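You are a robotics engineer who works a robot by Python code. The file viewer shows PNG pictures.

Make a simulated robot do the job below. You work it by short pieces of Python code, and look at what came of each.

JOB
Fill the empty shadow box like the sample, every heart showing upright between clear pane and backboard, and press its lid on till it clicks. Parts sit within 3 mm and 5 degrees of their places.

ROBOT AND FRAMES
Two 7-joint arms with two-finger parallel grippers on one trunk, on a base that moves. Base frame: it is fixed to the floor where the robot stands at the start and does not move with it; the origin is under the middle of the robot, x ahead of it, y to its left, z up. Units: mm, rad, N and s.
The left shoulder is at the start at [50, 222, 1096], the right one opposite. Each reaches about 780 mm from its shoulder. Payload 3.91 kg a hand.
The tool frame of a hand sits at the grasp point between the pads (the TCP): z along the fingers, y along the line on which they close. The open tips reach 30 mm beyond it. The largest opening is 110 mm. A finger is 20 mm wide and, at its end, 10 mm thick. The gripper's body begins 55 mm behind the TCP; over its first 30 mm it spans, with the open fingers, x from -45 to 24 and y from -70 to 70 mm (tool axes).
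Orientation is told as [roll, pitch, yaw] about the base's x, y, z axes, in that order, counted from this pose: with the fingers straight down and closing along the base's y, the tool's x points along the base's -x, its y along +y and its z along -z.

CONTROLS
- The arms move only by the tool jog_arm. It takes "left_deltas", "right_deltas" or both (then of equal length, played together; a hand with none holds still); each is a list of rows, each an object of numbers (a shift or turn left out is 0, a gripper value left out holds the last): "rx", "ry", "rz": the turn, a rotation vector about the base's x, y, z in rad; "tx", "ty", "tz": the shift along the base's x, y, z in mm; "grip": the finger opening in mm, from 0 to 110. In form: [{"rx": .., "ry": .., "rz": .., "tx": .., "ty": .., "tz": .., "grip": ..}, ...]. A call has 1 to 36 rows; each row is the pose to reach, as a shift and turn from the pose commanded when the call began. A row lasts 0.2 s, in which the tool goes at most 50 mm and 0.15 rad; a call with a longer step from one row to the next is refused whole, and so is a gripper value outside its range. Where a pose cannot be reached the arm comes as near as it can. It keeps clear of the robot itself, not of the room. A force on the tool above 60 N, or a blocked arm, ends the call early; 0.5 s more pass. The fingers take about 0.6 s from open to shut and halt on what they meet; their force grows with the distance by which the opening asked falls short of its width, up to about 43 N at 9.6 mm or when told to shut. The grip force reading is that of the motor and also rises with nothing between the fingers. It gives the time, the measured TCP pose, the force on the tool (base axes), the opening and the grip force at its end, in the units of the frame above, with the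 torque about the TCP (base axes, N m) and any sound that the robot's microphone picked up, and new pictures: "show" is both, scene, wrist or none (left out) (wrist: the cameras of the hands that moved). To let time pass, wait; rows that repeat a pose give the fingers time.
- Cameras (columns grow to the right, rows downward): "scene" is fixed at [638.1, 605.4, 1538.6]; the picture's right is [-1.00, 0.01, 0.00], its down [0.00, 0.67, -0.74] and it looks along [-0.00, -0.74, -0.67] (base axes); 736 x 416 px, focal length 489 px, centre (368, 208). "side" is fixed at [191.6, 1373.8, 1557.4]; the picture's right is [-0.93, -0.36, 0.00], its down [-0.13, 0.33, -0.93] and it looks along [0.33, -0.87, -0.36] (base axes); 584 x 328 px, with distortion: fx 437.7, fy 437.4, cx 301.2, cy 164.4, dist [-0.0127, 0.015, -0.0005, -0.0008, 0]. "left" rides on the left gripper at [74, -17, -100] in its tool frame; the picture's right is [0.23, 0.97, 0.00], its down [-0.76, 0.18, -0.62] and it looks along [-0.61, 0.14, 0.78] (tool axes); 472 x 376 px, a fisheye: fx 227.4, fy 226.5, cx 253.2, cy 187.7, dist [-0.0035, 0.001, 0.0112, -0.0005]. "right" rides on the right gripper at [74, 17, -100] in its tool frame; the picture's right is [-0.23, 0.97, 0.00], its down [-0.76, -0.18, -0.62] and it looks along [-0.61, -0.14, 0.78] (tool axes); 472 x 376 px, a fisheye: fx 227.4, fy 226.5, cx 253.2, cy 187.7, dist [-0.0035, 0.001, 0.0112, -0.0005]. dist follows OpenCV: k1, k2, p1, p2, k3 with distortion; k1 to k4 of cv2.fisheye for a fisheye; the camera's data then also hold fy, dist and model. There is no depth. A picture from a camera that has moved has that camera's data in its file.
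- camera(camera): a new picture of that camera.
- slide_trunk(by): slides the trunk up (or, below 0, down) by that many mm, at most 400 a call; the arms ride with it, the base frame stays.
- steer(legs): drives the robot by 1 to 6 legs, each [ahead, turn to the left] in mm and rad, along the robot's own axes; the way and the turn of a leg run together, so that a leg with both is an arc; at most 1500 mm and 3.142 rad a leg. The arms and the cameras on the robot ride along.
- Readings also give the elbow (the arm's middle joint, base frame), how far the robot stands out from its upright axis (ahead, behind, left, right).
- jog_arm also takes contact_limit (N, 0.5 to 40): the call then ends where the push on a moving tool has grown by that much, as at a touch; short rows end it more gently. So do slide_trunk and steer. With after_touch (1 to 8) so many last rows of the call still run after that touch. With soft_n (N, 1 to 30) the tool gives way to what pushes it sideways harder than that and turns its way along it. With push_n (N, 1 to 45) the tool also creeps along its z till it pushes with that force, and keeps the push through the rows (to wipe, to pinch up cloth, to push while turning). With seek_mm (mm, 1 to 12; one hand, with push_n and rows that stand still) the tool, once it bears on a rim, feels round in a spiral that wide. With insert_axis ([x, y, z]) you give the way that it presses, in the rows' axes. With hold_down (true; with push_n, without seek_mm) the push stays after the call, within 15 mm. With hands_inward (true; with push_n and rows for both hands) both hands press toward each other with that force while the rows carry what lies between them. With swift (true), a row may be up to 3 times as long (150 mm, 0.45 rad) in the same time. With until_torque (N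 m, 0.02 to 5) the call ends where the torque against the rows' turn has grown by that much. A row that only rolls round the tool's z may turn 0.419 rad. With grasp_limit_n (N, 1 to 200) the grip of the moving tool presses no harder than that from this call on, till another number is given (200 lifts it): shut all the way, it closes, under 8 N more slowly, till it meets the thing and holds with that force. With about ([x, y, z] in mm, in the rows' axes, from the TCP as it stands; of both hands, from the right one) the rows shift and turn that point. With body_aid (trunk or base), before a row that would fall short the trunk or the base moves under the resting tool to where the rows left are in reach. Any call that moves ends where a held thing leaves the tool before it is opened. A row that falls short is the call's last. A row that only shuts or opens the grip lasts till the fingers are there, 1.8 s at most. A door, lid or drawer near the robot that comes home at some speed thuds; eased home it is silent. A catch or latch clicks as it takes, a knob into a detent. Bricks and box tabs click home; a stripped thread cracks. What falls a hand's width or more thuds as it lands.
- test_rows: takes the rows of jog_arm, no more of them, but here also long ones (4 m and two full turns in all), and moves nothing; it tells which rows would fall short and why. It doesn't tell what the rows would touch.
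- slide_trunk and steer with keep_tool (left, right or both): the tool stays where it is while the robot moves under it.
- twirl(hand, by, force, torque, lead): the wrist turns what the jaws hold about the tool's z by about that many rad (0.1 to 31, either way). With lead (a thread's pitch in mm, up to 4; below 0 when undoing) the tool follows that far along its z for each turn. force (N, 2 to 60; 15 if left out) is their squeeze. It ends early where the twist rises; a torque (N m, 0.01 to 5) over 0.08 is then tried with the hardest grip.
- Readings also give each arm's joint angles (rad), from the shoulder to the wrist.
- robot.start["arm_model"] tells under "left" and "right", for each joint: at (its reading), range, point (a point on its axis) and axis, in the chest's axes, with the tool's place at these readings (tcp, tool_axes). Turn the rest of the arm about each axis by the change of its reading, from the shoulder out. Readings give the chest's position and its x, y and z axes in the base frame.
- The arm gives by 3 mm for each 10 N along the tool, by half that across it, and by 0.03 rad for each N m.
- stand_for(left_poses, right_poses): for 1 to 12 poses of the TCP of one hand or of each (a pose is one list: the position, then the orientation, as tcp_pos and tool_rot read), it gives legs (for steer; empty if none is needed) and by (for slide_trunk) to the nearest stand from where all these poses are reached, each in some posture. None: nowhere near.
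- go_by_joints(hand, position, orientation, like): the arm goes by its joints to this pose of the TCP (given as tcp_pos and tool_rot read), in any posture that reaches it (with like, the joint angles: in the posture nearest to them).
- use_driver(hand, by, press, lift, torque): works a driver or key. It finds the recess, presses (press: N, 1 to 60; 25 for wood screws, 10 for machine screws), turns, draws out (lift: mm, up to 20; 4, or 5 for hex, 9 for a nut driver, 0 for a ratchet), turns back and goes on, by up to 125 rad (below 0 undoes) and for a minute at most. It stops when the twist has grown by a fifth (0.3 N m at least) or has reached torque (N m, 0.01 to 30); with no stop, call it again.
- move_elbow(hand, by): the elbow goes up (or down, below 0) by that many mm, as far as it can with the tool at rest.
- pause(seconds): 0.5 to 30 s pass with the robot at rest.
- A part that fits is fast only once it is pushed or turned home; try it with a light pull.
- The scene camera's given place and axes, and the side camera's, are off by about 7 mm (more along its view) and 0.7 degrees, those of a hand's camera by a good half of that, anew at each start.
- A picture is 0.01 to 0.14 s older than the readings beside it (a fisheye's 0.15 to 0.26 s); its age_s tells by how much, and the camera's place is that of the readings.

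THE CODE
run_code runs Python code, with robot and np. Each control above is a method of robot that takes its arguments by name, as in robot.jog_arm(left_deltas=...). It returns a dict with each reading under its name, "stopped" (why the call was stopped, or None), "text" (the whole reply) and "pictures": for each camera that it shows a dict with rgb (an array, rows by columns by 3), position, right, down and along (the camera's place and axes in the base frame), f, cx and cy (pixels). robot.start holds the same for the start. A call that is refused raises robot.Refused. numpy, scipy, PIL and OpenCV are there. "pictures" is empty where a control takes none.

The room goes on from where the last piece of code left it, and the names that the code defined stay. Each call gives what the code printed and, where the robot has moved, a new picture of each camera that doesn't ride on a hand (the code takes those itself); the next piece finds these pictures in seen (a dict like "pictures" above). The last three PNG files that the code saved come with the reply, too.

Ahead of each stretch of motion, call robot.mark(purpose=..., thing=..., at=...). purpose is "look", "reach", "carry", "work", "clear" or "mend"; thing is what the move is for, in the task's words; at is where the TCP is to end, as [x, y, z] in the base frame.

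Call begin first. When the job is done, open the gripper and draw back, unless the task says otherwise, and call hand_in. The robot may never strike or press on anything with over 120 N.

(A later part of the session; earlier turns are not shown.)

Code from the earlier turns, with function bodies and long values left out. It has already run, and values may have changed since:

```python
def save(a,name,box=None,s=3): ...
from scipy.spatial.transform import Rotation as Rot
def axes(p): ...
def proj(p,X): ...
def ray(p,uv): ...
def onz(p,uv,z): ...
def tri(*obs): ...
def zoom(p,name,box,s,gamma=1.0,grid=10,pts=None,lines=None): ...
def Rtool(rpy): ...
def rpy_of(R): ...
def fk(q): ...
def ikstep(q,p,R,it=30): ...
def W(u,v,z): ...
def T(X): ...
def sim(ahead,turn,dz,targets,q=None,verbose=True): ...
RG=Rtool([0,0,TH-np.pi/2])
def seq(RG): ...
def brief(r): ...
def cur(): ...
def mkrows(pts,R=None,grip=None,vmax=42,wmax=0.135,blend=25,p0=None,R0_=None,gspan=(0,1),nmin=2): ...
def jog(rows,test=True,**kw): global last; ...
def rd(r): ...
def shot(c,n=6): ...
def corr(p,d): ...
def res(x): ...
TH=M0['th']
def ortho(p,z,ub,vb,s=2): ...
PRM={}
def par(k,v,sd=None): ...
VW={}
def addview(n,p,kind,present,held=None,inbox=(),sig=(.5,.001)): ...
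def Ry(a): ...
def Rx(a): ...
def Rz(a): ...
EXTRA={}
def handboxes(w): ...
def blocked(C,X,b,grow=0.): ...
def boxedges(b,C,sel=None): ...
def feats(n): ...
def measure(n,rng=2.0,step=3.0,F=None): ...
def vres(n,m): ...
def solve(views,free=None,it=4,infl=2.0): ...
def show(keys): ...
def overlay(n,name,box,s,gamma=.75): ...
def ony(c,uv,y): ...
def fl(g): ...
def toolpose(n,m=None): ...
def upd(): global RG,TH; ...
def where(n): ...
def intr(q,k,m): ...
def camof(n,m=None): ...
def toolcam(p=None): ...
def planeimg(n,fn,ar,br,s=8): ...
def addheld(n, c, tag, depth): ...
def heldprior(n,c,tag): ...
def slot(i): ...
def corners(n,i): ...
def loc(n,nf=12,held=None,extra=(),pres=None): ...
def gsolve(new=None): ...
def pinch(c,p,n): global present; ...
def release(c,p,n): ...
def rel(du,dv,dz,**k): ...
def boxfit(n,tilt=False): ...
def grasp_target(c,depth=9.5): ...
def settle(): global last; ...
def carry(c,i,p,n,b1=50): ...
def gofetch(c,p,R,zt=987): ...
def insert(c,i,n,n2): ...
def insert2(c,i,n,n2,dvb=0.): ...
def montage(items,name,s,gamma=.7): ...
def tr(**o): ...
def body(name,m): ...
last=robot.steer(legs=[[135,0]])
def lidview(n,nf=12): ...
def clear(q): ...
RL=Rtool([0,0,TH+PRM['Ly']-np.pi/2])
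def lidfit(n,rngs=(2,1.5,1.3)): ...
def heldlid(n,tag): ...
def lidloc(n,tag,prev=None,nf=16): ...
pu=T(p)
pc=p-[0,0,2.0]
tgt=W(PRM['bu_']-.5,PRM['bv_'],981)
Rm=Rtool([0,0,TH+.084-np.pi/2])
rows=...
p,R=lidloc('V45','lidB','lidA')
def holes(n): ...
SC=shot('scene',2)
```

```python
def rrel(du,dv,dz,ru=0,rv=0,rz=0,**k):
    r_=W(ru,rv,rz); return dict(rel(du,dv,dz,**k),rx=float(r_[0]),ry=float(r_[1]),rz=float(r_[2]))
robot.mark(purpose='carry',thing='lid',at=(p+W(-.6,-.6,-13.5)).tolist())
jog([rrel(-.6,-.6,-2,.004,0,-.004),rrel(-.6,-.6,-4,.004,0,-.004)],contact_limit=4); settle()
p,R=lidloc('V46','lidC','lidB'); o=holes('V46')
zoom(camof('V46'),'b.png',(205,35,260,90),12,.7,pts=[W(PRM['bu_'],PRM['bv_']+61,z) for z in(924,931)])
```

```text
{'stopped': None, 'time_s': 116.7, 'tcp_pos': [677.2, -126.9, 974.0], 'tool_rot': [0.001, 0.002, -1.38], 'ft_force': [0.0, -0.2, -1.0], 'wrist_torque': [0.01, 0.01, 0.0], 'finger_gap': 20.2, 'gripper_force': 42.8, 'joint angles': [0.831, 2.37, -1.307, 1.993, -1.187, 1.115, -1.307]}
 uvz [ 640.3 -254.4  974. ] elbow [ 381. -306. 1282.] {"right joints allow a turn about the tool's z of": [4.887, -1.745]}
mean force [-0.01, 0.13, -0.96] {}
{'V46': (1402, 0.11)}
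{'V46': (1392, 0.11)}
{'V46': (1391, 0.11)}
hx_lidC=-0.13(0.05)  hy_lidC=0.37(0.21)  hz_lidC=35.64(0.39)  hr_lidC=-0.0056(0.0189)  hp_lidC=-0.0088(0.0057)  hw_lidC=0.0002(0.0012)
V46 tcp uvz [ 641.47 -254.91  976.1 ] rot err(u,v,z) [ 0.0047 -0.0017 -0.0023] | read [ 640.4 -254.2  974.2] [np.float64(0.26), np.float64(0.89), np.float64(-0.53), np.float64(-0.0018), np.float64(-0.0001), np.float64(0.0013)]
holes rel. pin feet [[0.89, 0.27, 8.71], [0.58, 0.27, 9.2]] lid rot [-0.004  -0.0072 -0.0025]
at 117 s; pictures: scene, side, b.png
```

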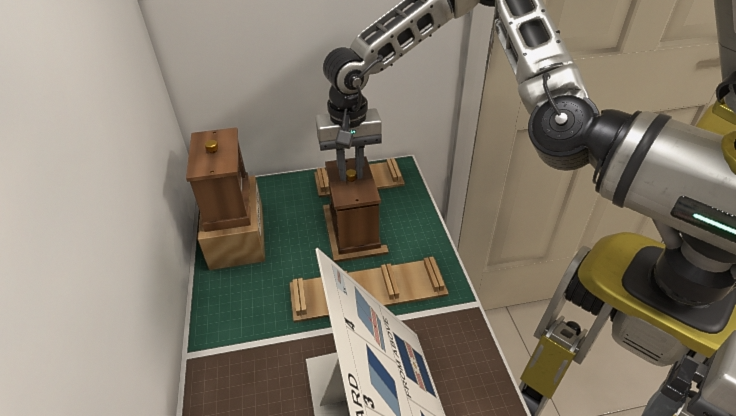

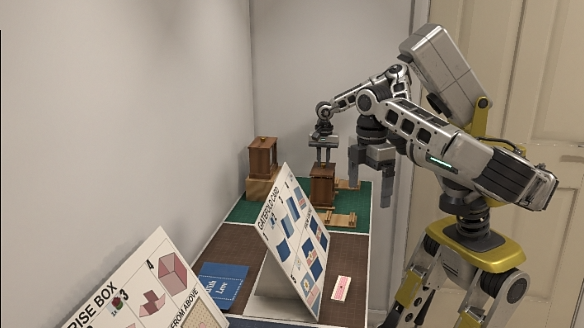

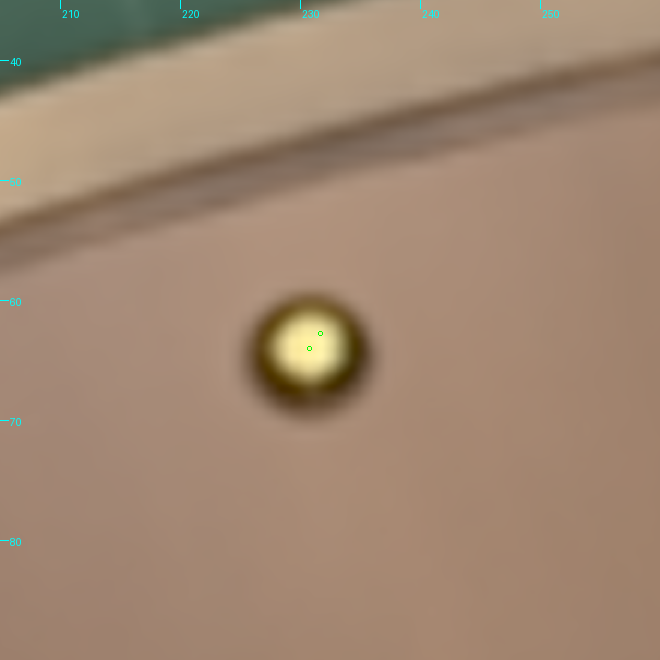

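```python
robot.mark(purpose='carry',thing='lid',at=(p+W(-.7,-.2,-9)).tolist())
jog([rel(-.7,-.2,z) for z in(-.5,-2,-3.5,-5,-6.5,-8,-9.3)],contact_limit=6)
print(last['text'][-350:])
p,R=lidloc('V47','lidD','lidC'); o=holes('V47')
zoom(camof('V47'),'b.png',(205,35,260,90),10,.7,pts=[W(PRM['bu_'],PRM['bv_']+61,z) for z in(924,931)])
SC=shot('side',2); zoom(SC,'c.png',(295,140,355,215),10,.7)
```

```text
{'stopped': "stopped in row 7 (right hand): the force on the tool changed by as much as was asked; the commanded pose now lies on the row's line, as far along as the tool got", 'time_s': 119.3, 'tcp_pos': [675.6, -127.9, 968.1], 'tool_rot': [0.003, 0.002, -1.38], 'ft_force': [1.2, -0.3, -0.5], 'wrist_torque': [-0.01, 0.0, 0.01], 'finger_gap': 20.2, 'gripper_force': 43.3, 'joint angles': [0.831, 2.365, -1.328, 1.998, -1.199, 1.093, -1.304]}
 uvz [ 638.5 -255.1  968.1] elbow [ 385. -306. 1281.] {"right joints allow a turn about the tool's z of": [4.887, -1.745], 'stopped in row 7 (right hand)': "the force on the tool changed by as much as was asked; the commanded pose now lies on the row's line, as far along as the tool got"}
ding: [164.1, 136.9, 0.849]
stands out: [443.0, 293.0, 387.0, 614.0]
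chest position: [163.1, 137.7, 1144.5]
chest axes: [[0.6602, 0.7511, -0.0001], [-0.7511, 0.6602, 0.0], [0.0, 0.0, 1.0]]
stopped in row 7 (right hand): the force on the tool changed by as much as was asked; the commanded pose now lies on the row's line, as far along as the tool got
{'V47': (1474, 0.1)}
{'V47': (1475, 0.1)}
{'V47': (1474, 0.1)}
hx_lidD=-0.22(0.06)  hy_lidD=0.29(0.21)  hz_lidD=35.51(0.41)  hr_lidD=-0.0095(0.0191)  hp_lidD=-0.0167(0.0058)  hw_lidD=-0.0007(0.0012)
V47 tcp uvz [ 640.28 -254.96  969.14] rot err(u,v,z) [ 0.0057 -0.0024 -0.0021] | read [ 638.5 -255.1  968.1] [np.float64(0.08), np.float64(-0.35), np.float64(-1.54), np.float64(-0.0007), np.float64(-0.0008), np.float64(-0.0004)]
holes rel. pin feet [[-0.39, 0.1, 1.45], [-0.57, 0.11, 2.81]] lid rot [-0.0111 -0.0118 -0.0014]
at 119 s; pictures: scene, side, b.png, c.png
```

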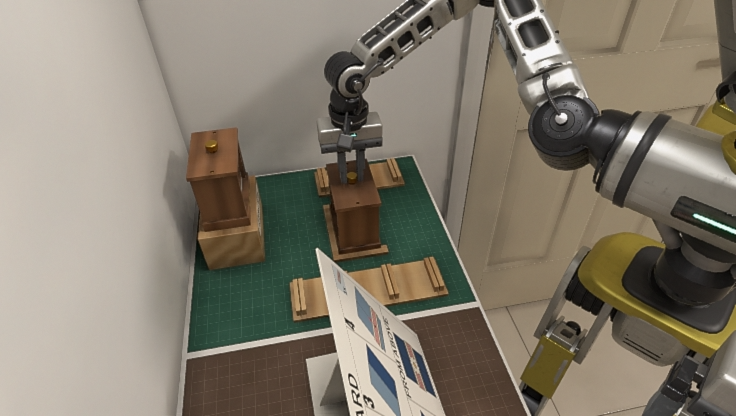

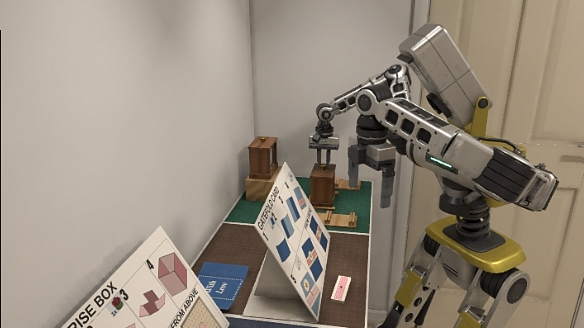

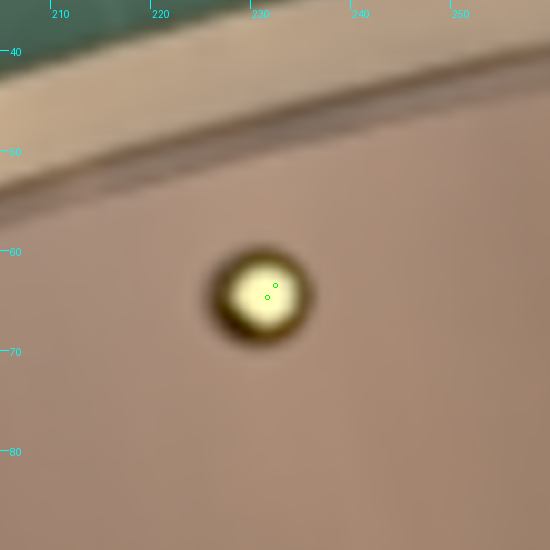

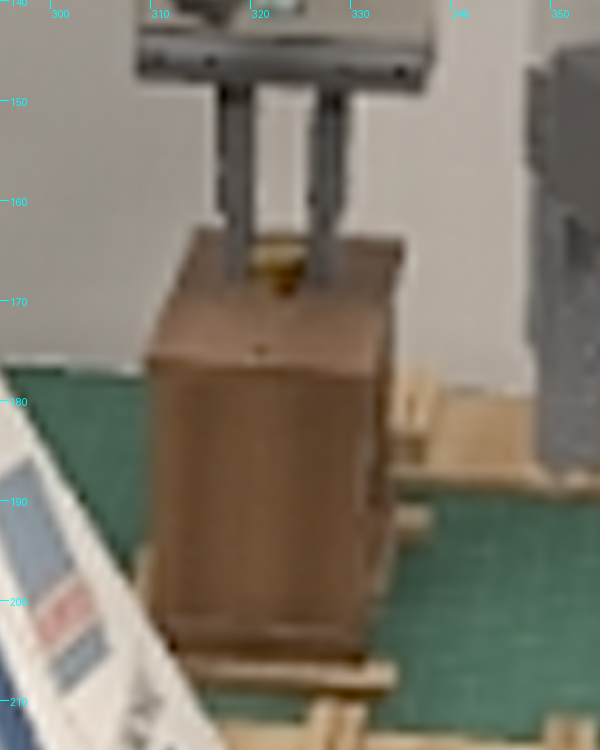

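```python
robot.mark(purpose='work',thing='lid',at=(p+W(0,0,-2)).tolist())
jog([dict(tz=0.)]*6,test=False,push_n=25)
print(last['text'][-500:])
p,R=lidloc('V48','lidE','lidD'); o=holes('V48')
zoom(camof('V48'),'b.png',(130,10,340,230),4,.7)
SC=shot('side',2); zoom(SC,'c.png',(295,140,355,215),10,.7)
```

```text
{'stopped': None, 'time_s': 120.8, 'tcp_pos': [676.5, -127.6, 966.5], 'tool_rot': [0.012, 0.003, -1.381], 'ft_force': [0.3, 0.1, 22.3], 'wrist_torque': [0.03, 0.01, -0.01], 'finger_gap': 20.5, 'gripper_force': 43.2, 'joint angles': [0.831, 2.361, -1.339, 1.998, -1.208, 1.073, -1.299]}
 uvz [ 639.5 -254.9  966.5] elbow [ 384. -309. 1283.] {'left_mean force': [-0.11, 0.08, -0.37], 'right_mean force': [0.63, -0.21, 18.23], "right joints allow a turn about the tool's z of": [5.061, -1.745], 'heard': 'snap'}
 -0.01]
right_finger_gap: 20.5
right_gripper_force: 43.2
right_joint angles: [0.831, 2.361, -1.339, 1.998, -1.208, 1.073, -1.299]
right_elbow: [436.4, -229.3, 1283.1]
right joints allow a turn about the tool's z of: [5.061, -1.745]
trunk travel left (down, up): [-388.0, 95.0]
robot x, y, heading: [164.1, 136.9, 0.849]
stands out: [443.0, 293.0, 389.0, 614.0]
chest position: [161.1, 138.5, 1146.0]
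chest axes: [[0.6602, 0.7511, 0.0005], [-0.7511, 0.6602, -0.002], [-0.0018, 0.001, 1.0]]
heard: snap
{'V48': (1479, 0.11)}
{'V48': (1478, 0.11)}
{'V48': (1476, 0.11)}
hx_lidE=-0.21(0.05)  hy_lidE=0.11(0.20)  hz_lidE=35.09(0.41)  hr_lidE=-0.0105(0.0190)  hp_lidE=-0.0141(0.0055)  hw_lidE=-0.0028(0.0012)
V48 tcp uvz [ 640.25 -255.06  967.73] rot err(u,v,z) [ 0.0024 -0.0129 -0.0043] | read [ 639.5 -254.9  966.5] [np.float64(-0.03), np.float64(0.58), np.float64(-1.47), np.float64(-0.0024), np.float64(0.0012), np.float64(-0.0009)]
holes rel. pin feet [[-0.13, -0.11, 0.43], [-0.34, -0.1, 1.87]] lid rot [-0.0117 -0.0234 -0.0016]
at 121 s; pictures: scene, side, b.png, c.png
```

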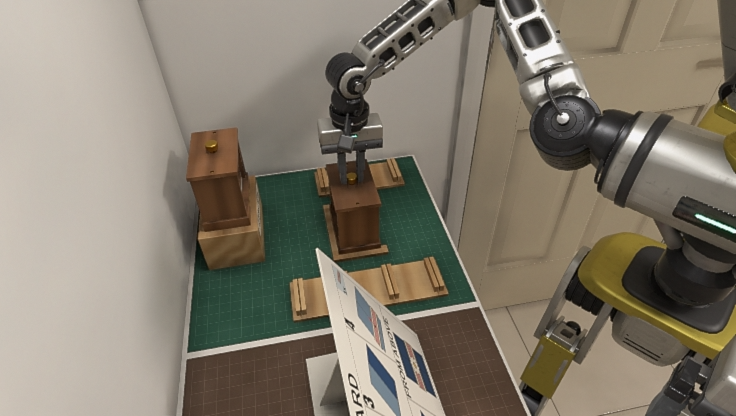

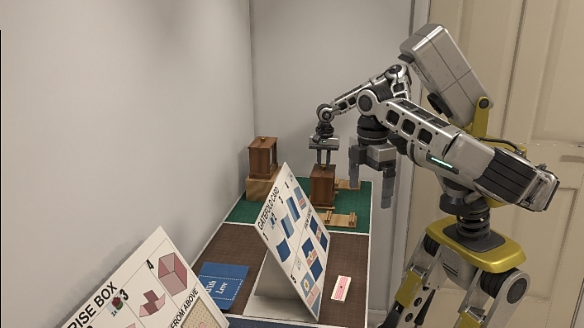

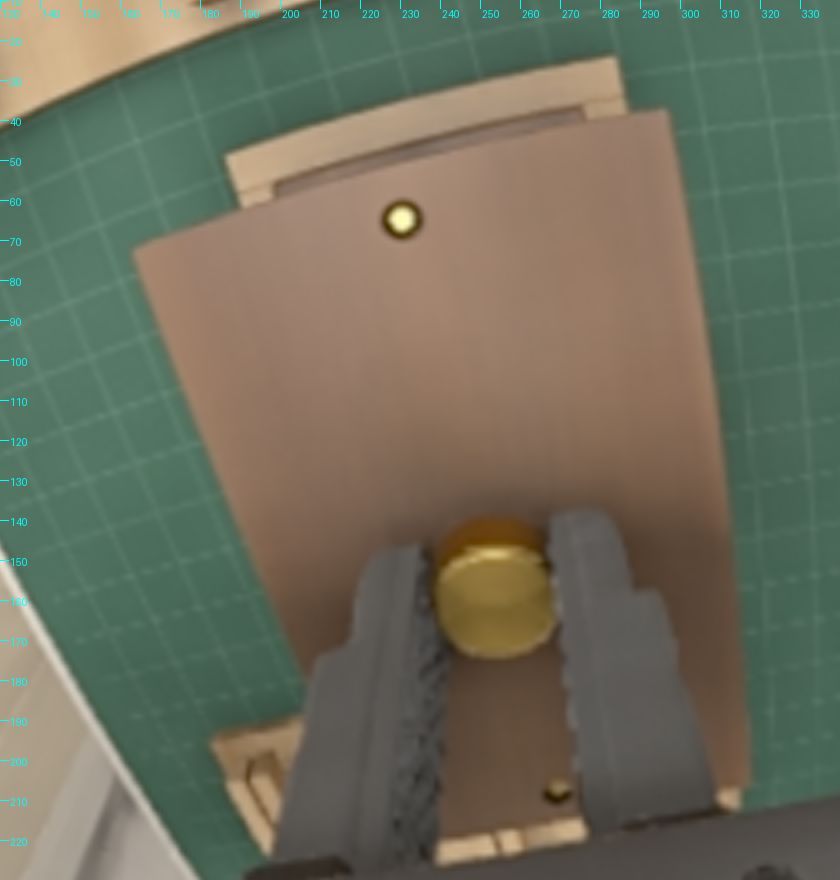

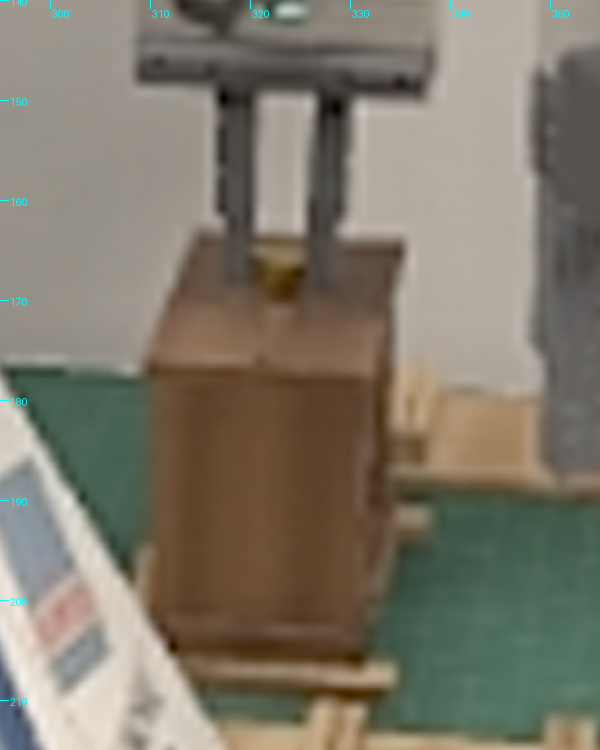

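```python
robot.mark(purpose='work',thing='lid',at=(p+W(0,0,2)).tolist())
jog([rel(0,0,2),rel(0,0,4)],test=False)
fz=last['right_ft_force'][2]
up=float(np.clip((fz+3)*0.3+1.5,0,6)) if fz>-2 else 0.
print('fz',fz,'up',up)
if up>0: jog([rel(0,0,up/2),rel(0,0,up)],test=False)
settle()
p,R=lidloc('V49','lidF','lidE'); o=holes('V49')
zoom(camof('V49'),'b.png',(130,10,340,230),4,.7)
SC=shot('side',2); zoom(SC,'c.png',(295,140,355,215),10,.7)
```

```text
{'stopped': None, 'time_s': 121.5, 'tcp_pos': [676.5, -127.7, 966.5], 'tool_rot': [0.015, 0.001, -1.384], 'ft_force': [1.3, -0.9, 13.0], 'wrist_torque': [0.0, -0.14, -0.04], 'finger_gap': 20.5, 'gripper_force': 43.0, 'joint angles': [0.829, 2.363, -1.337, 2.0, -1.208, 1.075, -1.299]}
 uvz [ 639.5 -255.   966.5] elbow [ 384. -309. 1283.] {"right joints allow a turn about the tool's z of": [5.061, -1.745]}
fz 13.0 up 6.0
{'stopped': None, 'time_s': 122.2, 'tcp_pos': [676.4, -127.4, 966.5], 'tool_rot': [0.013, 0.001, -1.385], 'ft_force': [2.4, -3.1, -1.1], 'wrist_torque': [0.01, -0.23, -0.07], 'finger_gap': 20.5, 'gripper_force': 43.6, 'joint angles': [0.827, 2.365, -1.333, 2.005, -1.206, 1.079, -1.295]}
 uvz [ 639.4 -254.7  966.5] elbow [ 383. -306. 1283.] {"right joints allow a turn about the tool's z of": [4.887, -1.745]}
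mean force [1.57, -1.73, -0.45] {}
{'V49': (1491, 0.11)}
{'V49': (1484, 0.11)}
{'V49': (1482, 0.11)}
hx_lidF=-0.19(0.05)  hy_lidF=0.12(0.21)  hz_lidF=34.11(0.42)  hr_lidF=-0.0133(0.0191)  hp_lidF=-0.0158(0.0055)  hw_lidF=-0.0028(0.0012)
V49 tcp uvz [ 640.16 -254.77  966.82] rot err(u,v,z) [ 0.0024 -0.0093 -0.0054] | read [ 639.4 -254.6  966.5] [np.float64(-0.07), np.float64(-0.12), np.float64(-1.56), np.float64(0.0006), np.float64(0.0006), np.float64(0.0003)]
holes rel. pin feet [[-0.28, 0.19, 0.39], [-0.63, 0.2, 2.03]] lid rot [-0.0134 -0.0226 -0.0027]
at 123 s; pictures: scene, side, b.png, c.png
```

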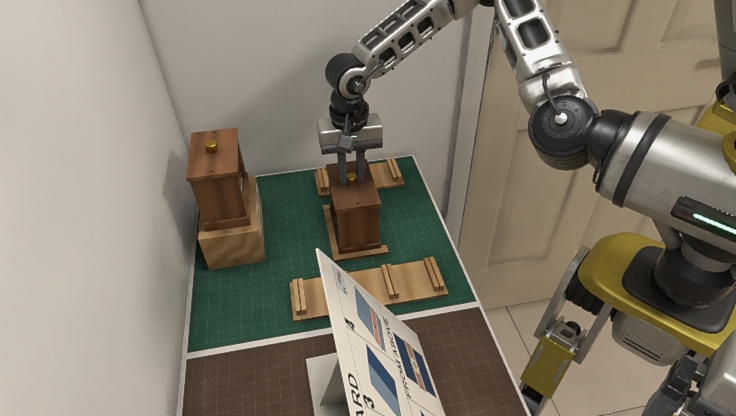

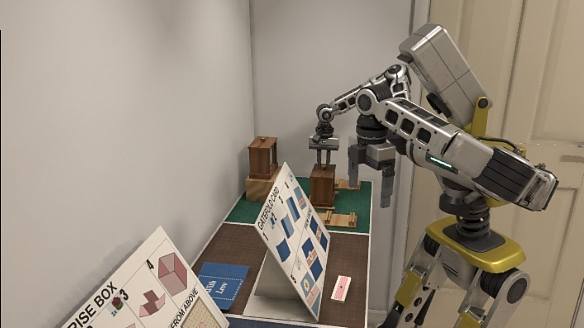

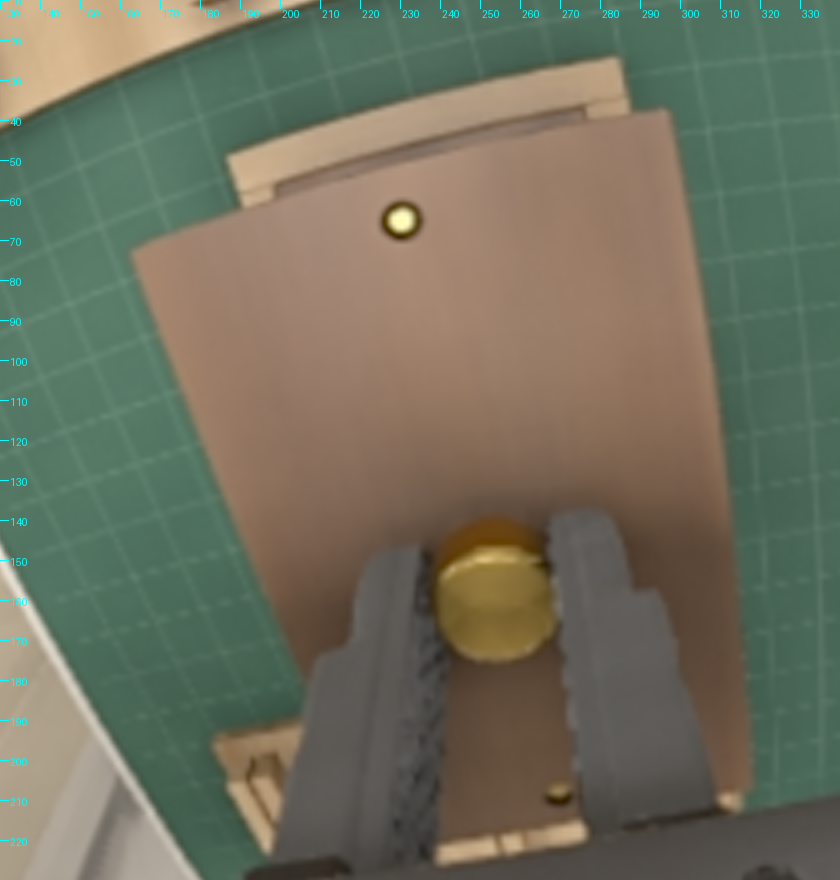

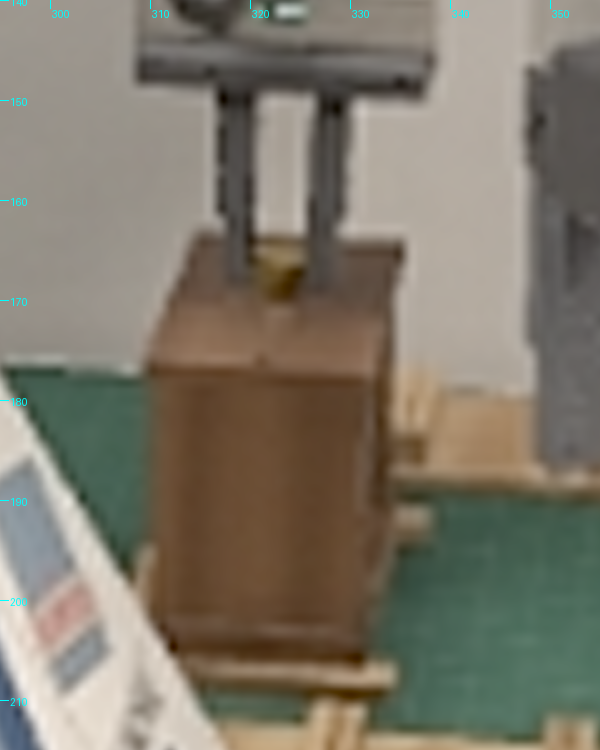

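```python
robot.mark(purpose='work',thing='lid',at=(p+W(0,0,2.5)).tolist())
jog([rel(0,0,1.2),rel(0,0,2.5)],test=False); settle(); print(last.get('heard'))
p,R=lidloc('V50','lidG','lidF'); o=holes('V50')
montage([('V47',(250,190,290,225)),('V49',(250,190,290,225)),('V50',(250,190,290,225))],'b.png',12)
```

```text
{'stopped': None, 'time_s': 123.1, 'tcp_pos': [676.0, -127.3, 966.8], 'tool_rot': [0.009, 0.003, -1.383], 'ft_force': [1.4, 0.8, -4.2], 'wrist_torque': [-0.01, -0.21, -0.05], 'finger_gap': 20.5, 'gripper_force': 43.2, 'joint angles': [0.827, 2.367, -1.333, 2.005, -1.204, 1.08, -1.297]}
 uvz [ 639.  -254.6  966.8] elbow [ 383. -306. 1283.] {"right joints allow a turn about the tool's z of": [4.887, -1.745]}
mean force [1.08, 0.47, -4.82] {}
None
{'V50': (1474, 0.11)}
{'V50': (1474, 0.1)}
{'V50': (1474, 0.11)}
hx_lidG=-0.22(0.05)  hy_lidG=0.18(0.21)  hz_lidG=34.22(0.42)  hr_lidG=-0.0168(0.0191)  hp_lidG=-0.0176(0.0055)  hw_lidG=-0.0007(0.0012)
V50 tcp uvz [ 640.02 -254.58  967.24] rot err(u,v,z) [ 0.0043 -0.0061 -0.0041] | read [ 640.4 -254.3  966.6] [np.float64(-0.78), np.float64(-0.34), np.float64(-0.48), np.float64(-0.0002), np.float64(-0.0002), np.float64(0.0024)]
holes rel. pin feet [[-0.42, 0.41, 0.71], [-0.87, 0.42, 2.33]] lid rot [-0.0133 -0.0228 -0.0035]
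at 124 s; pictures: scene, side, b.png
```

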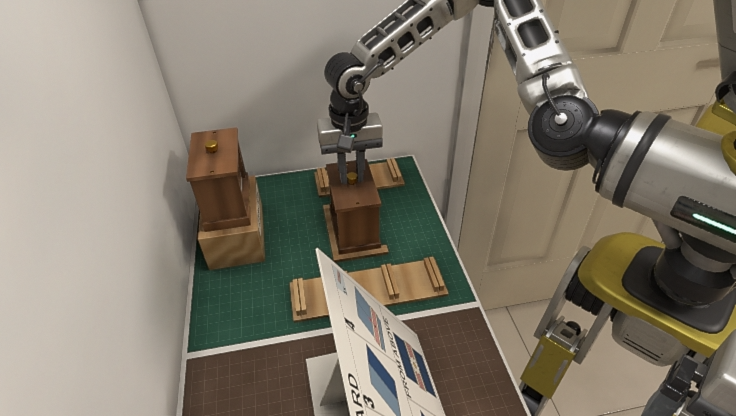

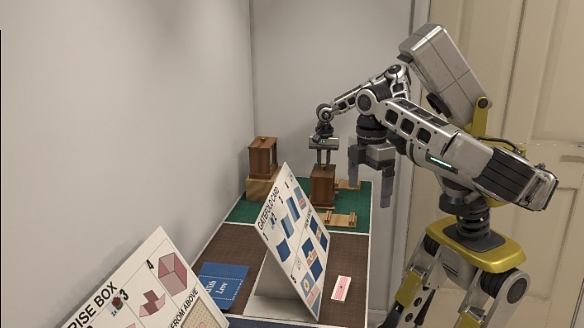

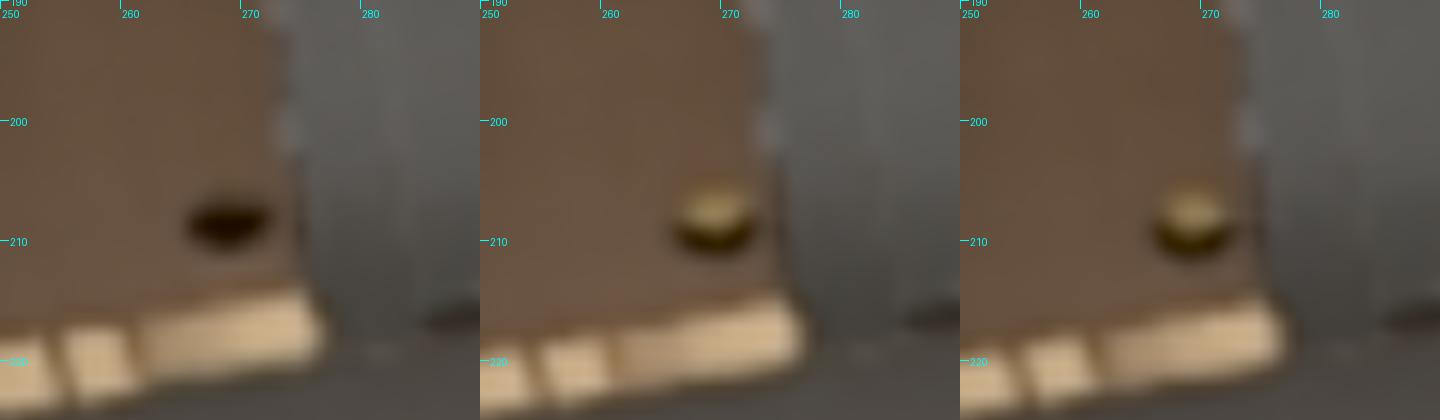

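```python
tgt=W(470,-275,1010)
robot.mark(purpose='clear',thing='lid',at=tgt.tolist())
jog([rel(.3,0,-2.2),rel(.3,0,-2.2,grip=42)],test=False)
pu=T(p); RE=Rtool([0,-.25,TH-.65])
rows=mkrows([W(pu[0],pu[1],1020),tgt],RE,grip=90,p0=p,vmax=30,blend=35,gspan=(.2,.9))
# turn only once the fingers are above the knob
rv=np.array([rows[-1][k] for k in('rx','ry','rz')]); 
rows=mkrows([W(pu[0],pu[1],1020),tgt],None,grip=90,p0=p,vmax=20,blend=35,gspan=(.2,.9)); n=len(rows)
w=np.array([0,0]+[min(1,(i+1)/2,(n-2-i)/2) for i in range(n-2)]); w=np.cumsum(w)/w.sum()
for r_,s_ in zip(rows,w): r_.update(rx=float(rv[0]*s_),ry=float(rv[1]*s_),rz=float(rv[2]*s_))
print(n,np.diff(w).max()*np.linalg.norm(rv))
jog(rows); settle(); print(last.get('heard'))
VF=shot('right',24); zoom(VF,'a.png',(100,20,400,240),5,.6)
SC=shot('scene',4); zoom(SC,'b.png',(170,110,470,340),5,.7)
SD=shot('side',4); zoom(SD,'c.png',(230,125,385,245),8,.7)
```

```text
{'stopped': None, 'time_s': 124.8, 'tcp_pos': [677.0, -127.8, 965.5], 'tool_rot': [0.0, 0.005, -1.383], 'ft_force': [0.8, 0.3, 1.1], 'wrist_torque': [0.02, -0.03, 0.0], 'finger_gap': 42.4, 'gripper_force': 0.1, 'joint angles': [0.826, 2.36, -1.332, 1.997, -1.197, 1.089, -1.302]}
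 uvz [ 639.9 -255.2  965.5] elbow [ 387. -308. 1282.] {"right joints allow a turn about the tool's z of": [4.887, -1.745]}
13 0.09579475317160385
TEST right hand would fall short: row 8, 9, 10, 11, 12, 13 (row 8: joint 2, 6 at its end (1 is at the shoulder); short by 8.0 mm and 0.035 rad; another posture of the arm reaches the last pose; with body_aid the robot looks for a place from which the rows are in reach)
Traceback (most recent call last):
  File "code59", line 13, in <module>
    jog(rows); settle(); print(last.get('heard'))
    ~~~^^^^^^
  File "code9", line 7, in jog
    print('TEST',t['text']); raise RuntimeError('short')
                             ^^^^^^^^^^^^^^^^^^^^^^^^^^^
RuntimeError: short
at 125 s; pictures: scene, side
```

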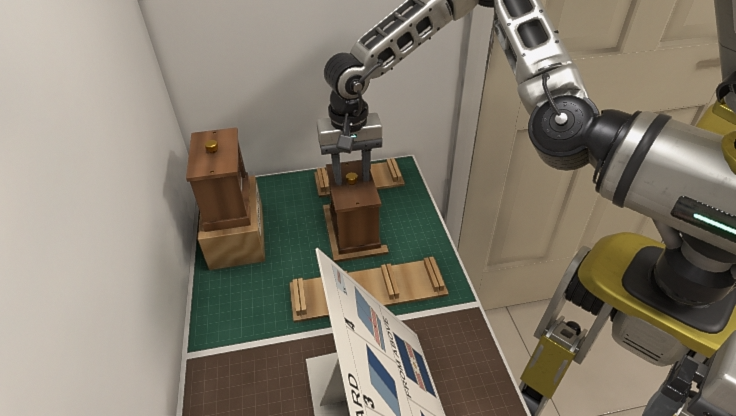

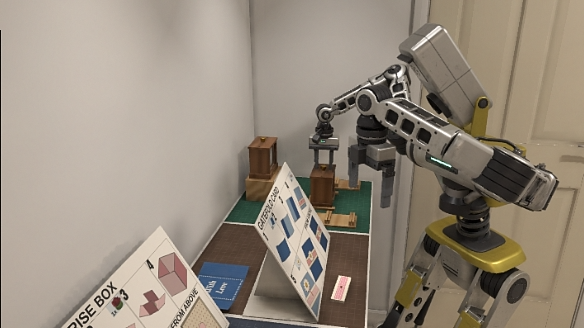

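```python
p,_=cur(); pu=T(p)
def retreat(tu,tv,tz,yaw,pitch):
    tgt=W(tu,tv,tz); rv=Rot.from_matrix(Rtool([0,pitch,TH+yaw])@RG.T).as_rotvec()
    rows=mkrows([W(pu[0],pu[1],1020),tgt],None,grip=90,p0=p,vmax=20,blend=35,gspan=(.2,.9)); n=len(rows)
    w=np.array([0,0]+[min(1,(i+1)/2,(n-2-i)/2) for i in range(n-2)]); w=np.cumsum(w)/w.sum()
    for r_,s_ in zip(rows,w): r_.update(rx=float(rv[0]*s_),ry=float(rv[1]*s_),rz=float(rv[2]*s_))
    return rows,tgt
for a in [(490,-255,1010,-.65,0),(500,-235,1010,-.65,0),(520,-220,1010,-.65,0),(540,-220,1010,-.65,-.2),(550,-200,1010,-.65,-.2),(530,-255,1010,-.65,0),(540,-180,1010,-.65,0)]:
    print(a,robot.test_rows(right_deltas=retreat(*a)[0])['text'][:130])
```

```text
(490, -255, 1010, -0.65, 0) right hand would fall short: row 9, 10, 11, 12 (row 9: joint 2, 6 at its end (1 is at the shoulder); short by 13.0 mm and 0.07 rad
(500, -235, 1010, -0.65, 0) right hand would fall short: row 9, 10, 11 (row 9: joint 2, 6 at its end (1 is at the shoulder); short by 16.0 mm and 0.087 rad; a
(520, -220, 1010, -0.65, 0) right hand would fall short: row 10, 11 (row 10: joint 2, 6 at its end (1 is at the shoulder); short by 4.0 mm and 0.035 rad; anot
(540, -220, 1010, -0.65, -0.2) right hand would fall short: row 10 (row 10: joint 2, 4, 6 at its end (1 is at the shoulder); short by 5.0 mm and 0.035 rad; anoth
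(550, -200, 1010, -0.65, -0.2) right hand would fall short: row 10 (row 10: joint 2, 4 at its end (1 is at the shoulder); short by 4.0 mm and 0.017 rad; the last
(530, -255, 1010, -0.65, 0) right hand would fall short: row 9, 10 (row 9: joint 2, 6 at its end (1 is at the shoulder); short by 5.0 mm and 0.035 rad; anothe
(540, -180, 1010, -0.65, 0) every row is in reach
at 125 s; pictures: scene, side
```

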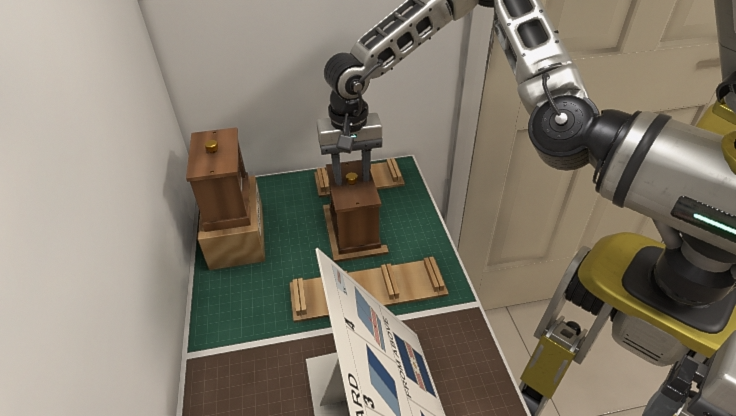

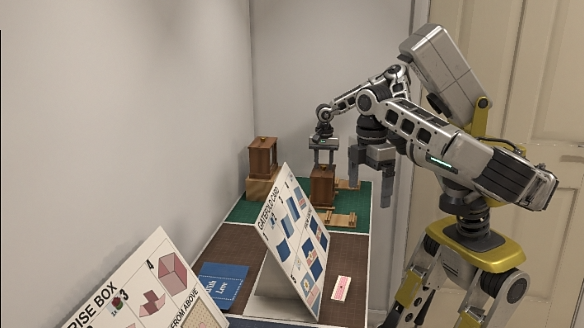

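```python
rows,tgt=retreat(540,-180,1010,-.65,0)
robot.mark(purpose='clear',thing='lid',at=tgt.tolist())
jog(rows); settle(); print(last.get('heard'))
VF=shot('right',24); zoom(VF,'a.png',(130,40,400,240),5,.6)
SC=shot('scene',4); zoom(SC,'b.png',(170,110,470,340),5,.7)
SD=shot('side',4); zoom(SD,'c.png',(230,125,385,245),8,.7)
```

```text
{'stopped': None, 'time_s': 127.5, 'tcp_pos': [564.0, -73.3, 1011.4], 'tool_rot': [0.002, -0.001, -0.453], 'ft_force': [-0.7, -0.5, -0.5], 'wrist_torque': [-0.01, 0.01, 0.0], 'finger_gap': 88.6, 'gripper_force': 0.1, 'joint angles': [1.367, 2.543, -1.264, 2.468, -1.318, 1.557, -1.89]}
 uvz [ 539.5 -180.1 1011.4] elbow [ 290. -324. 1199.] {"right joints allow a turn about the tool's z of": [4.887, -1.047]}
mean force [0.43, 0.17, -0.14] {}
None
at 128 s; pictures: scene, side, a.png, b.png, c.png
```

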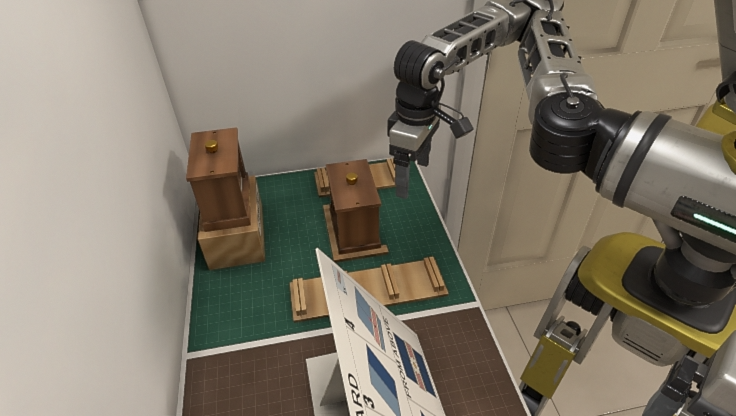

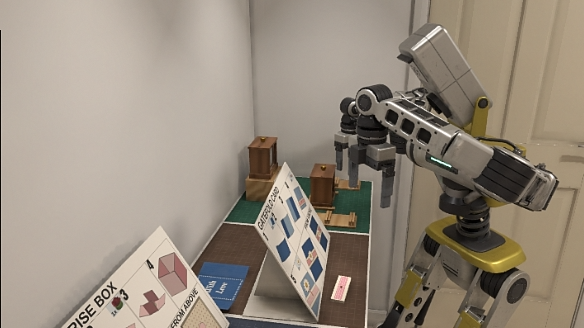

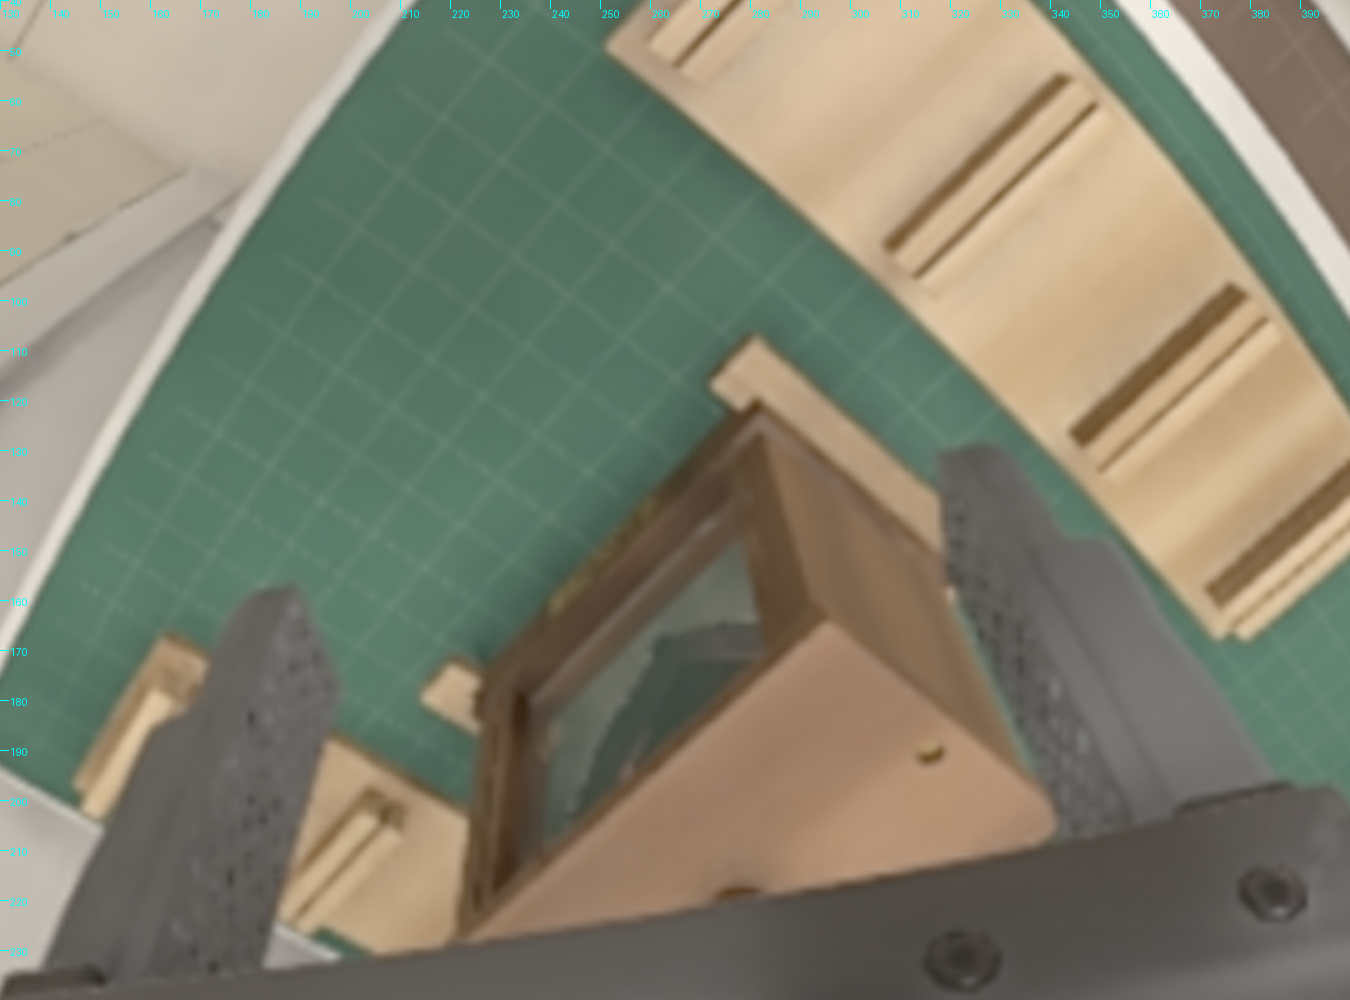

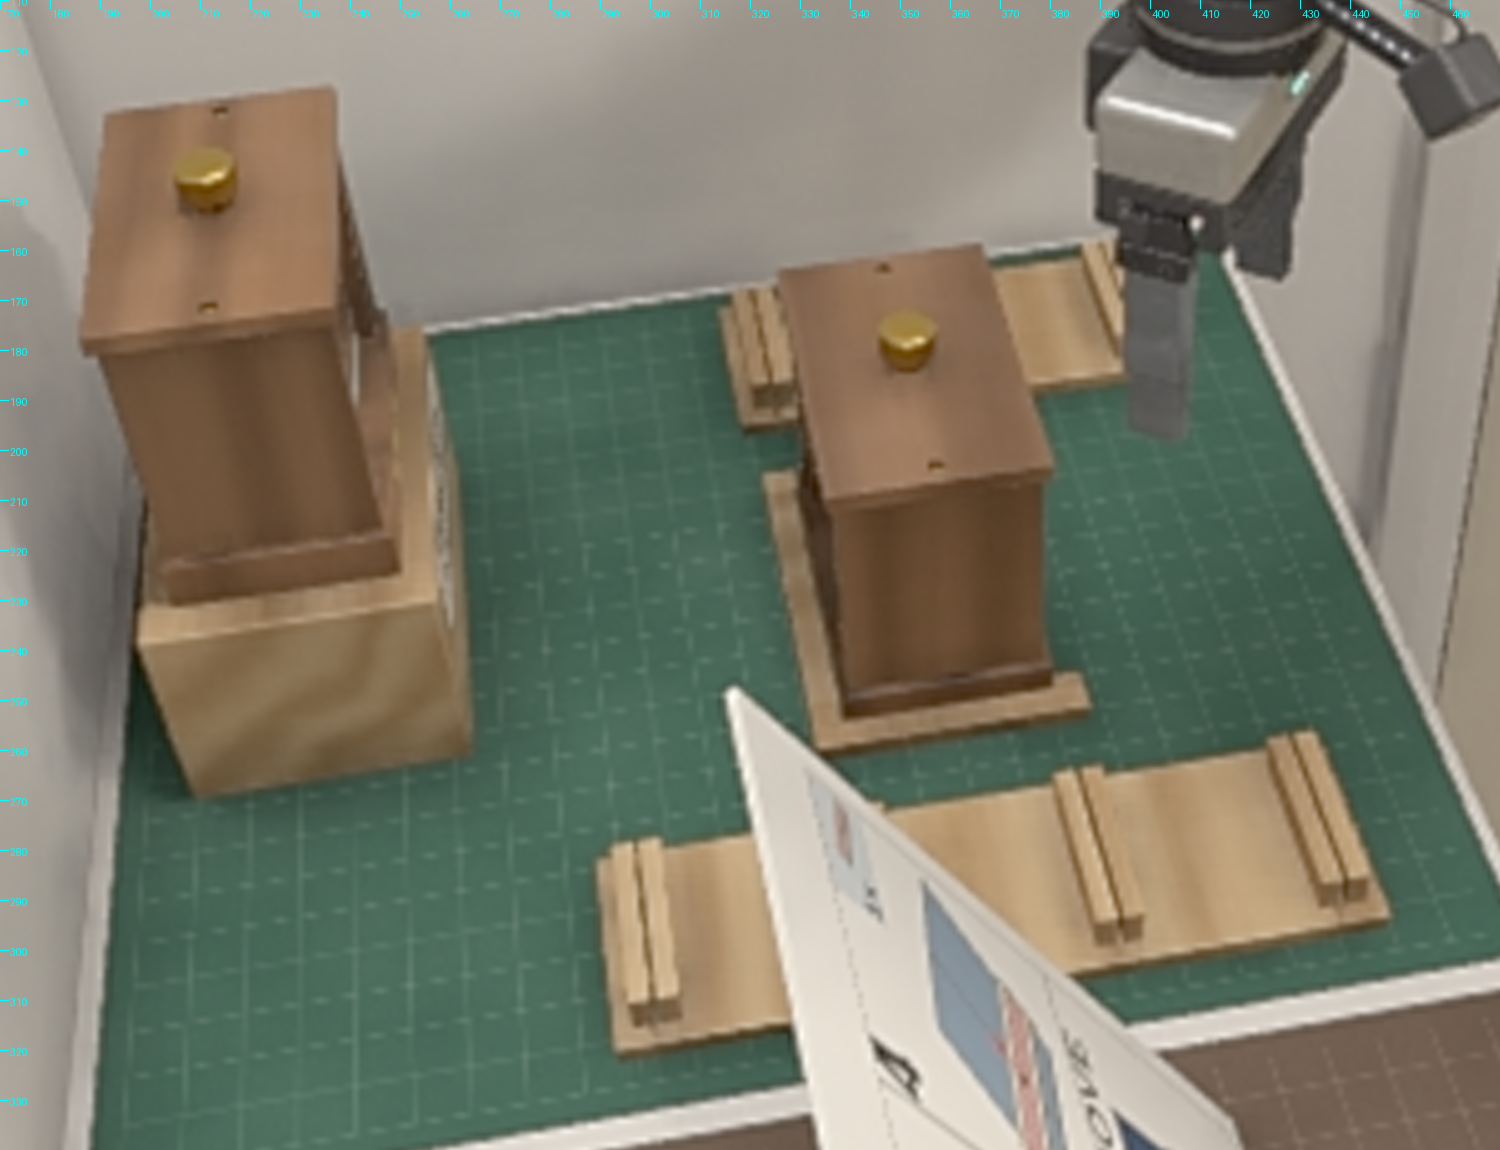

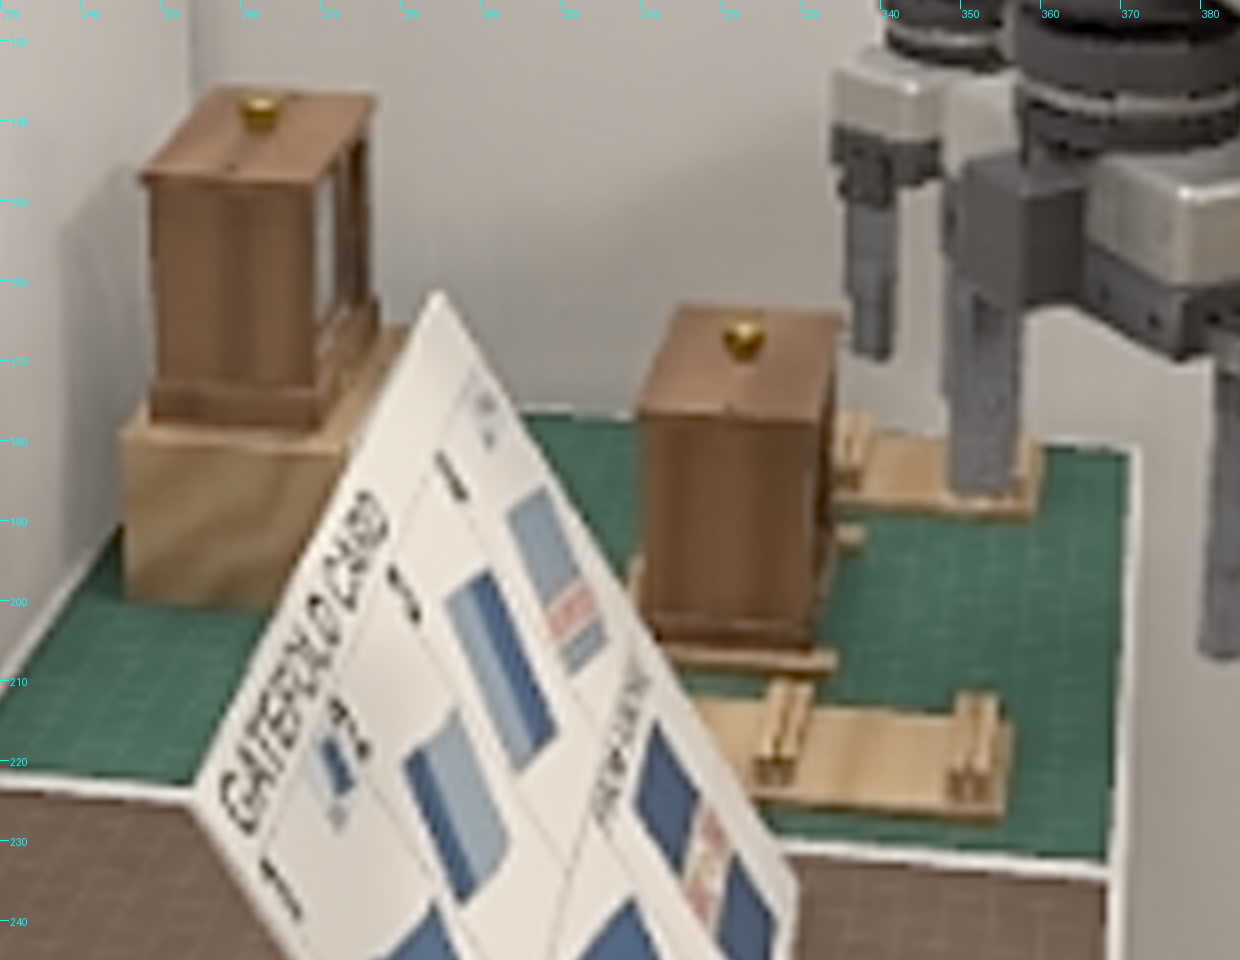

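Request:
hand_in()

```text
Handed in.
```

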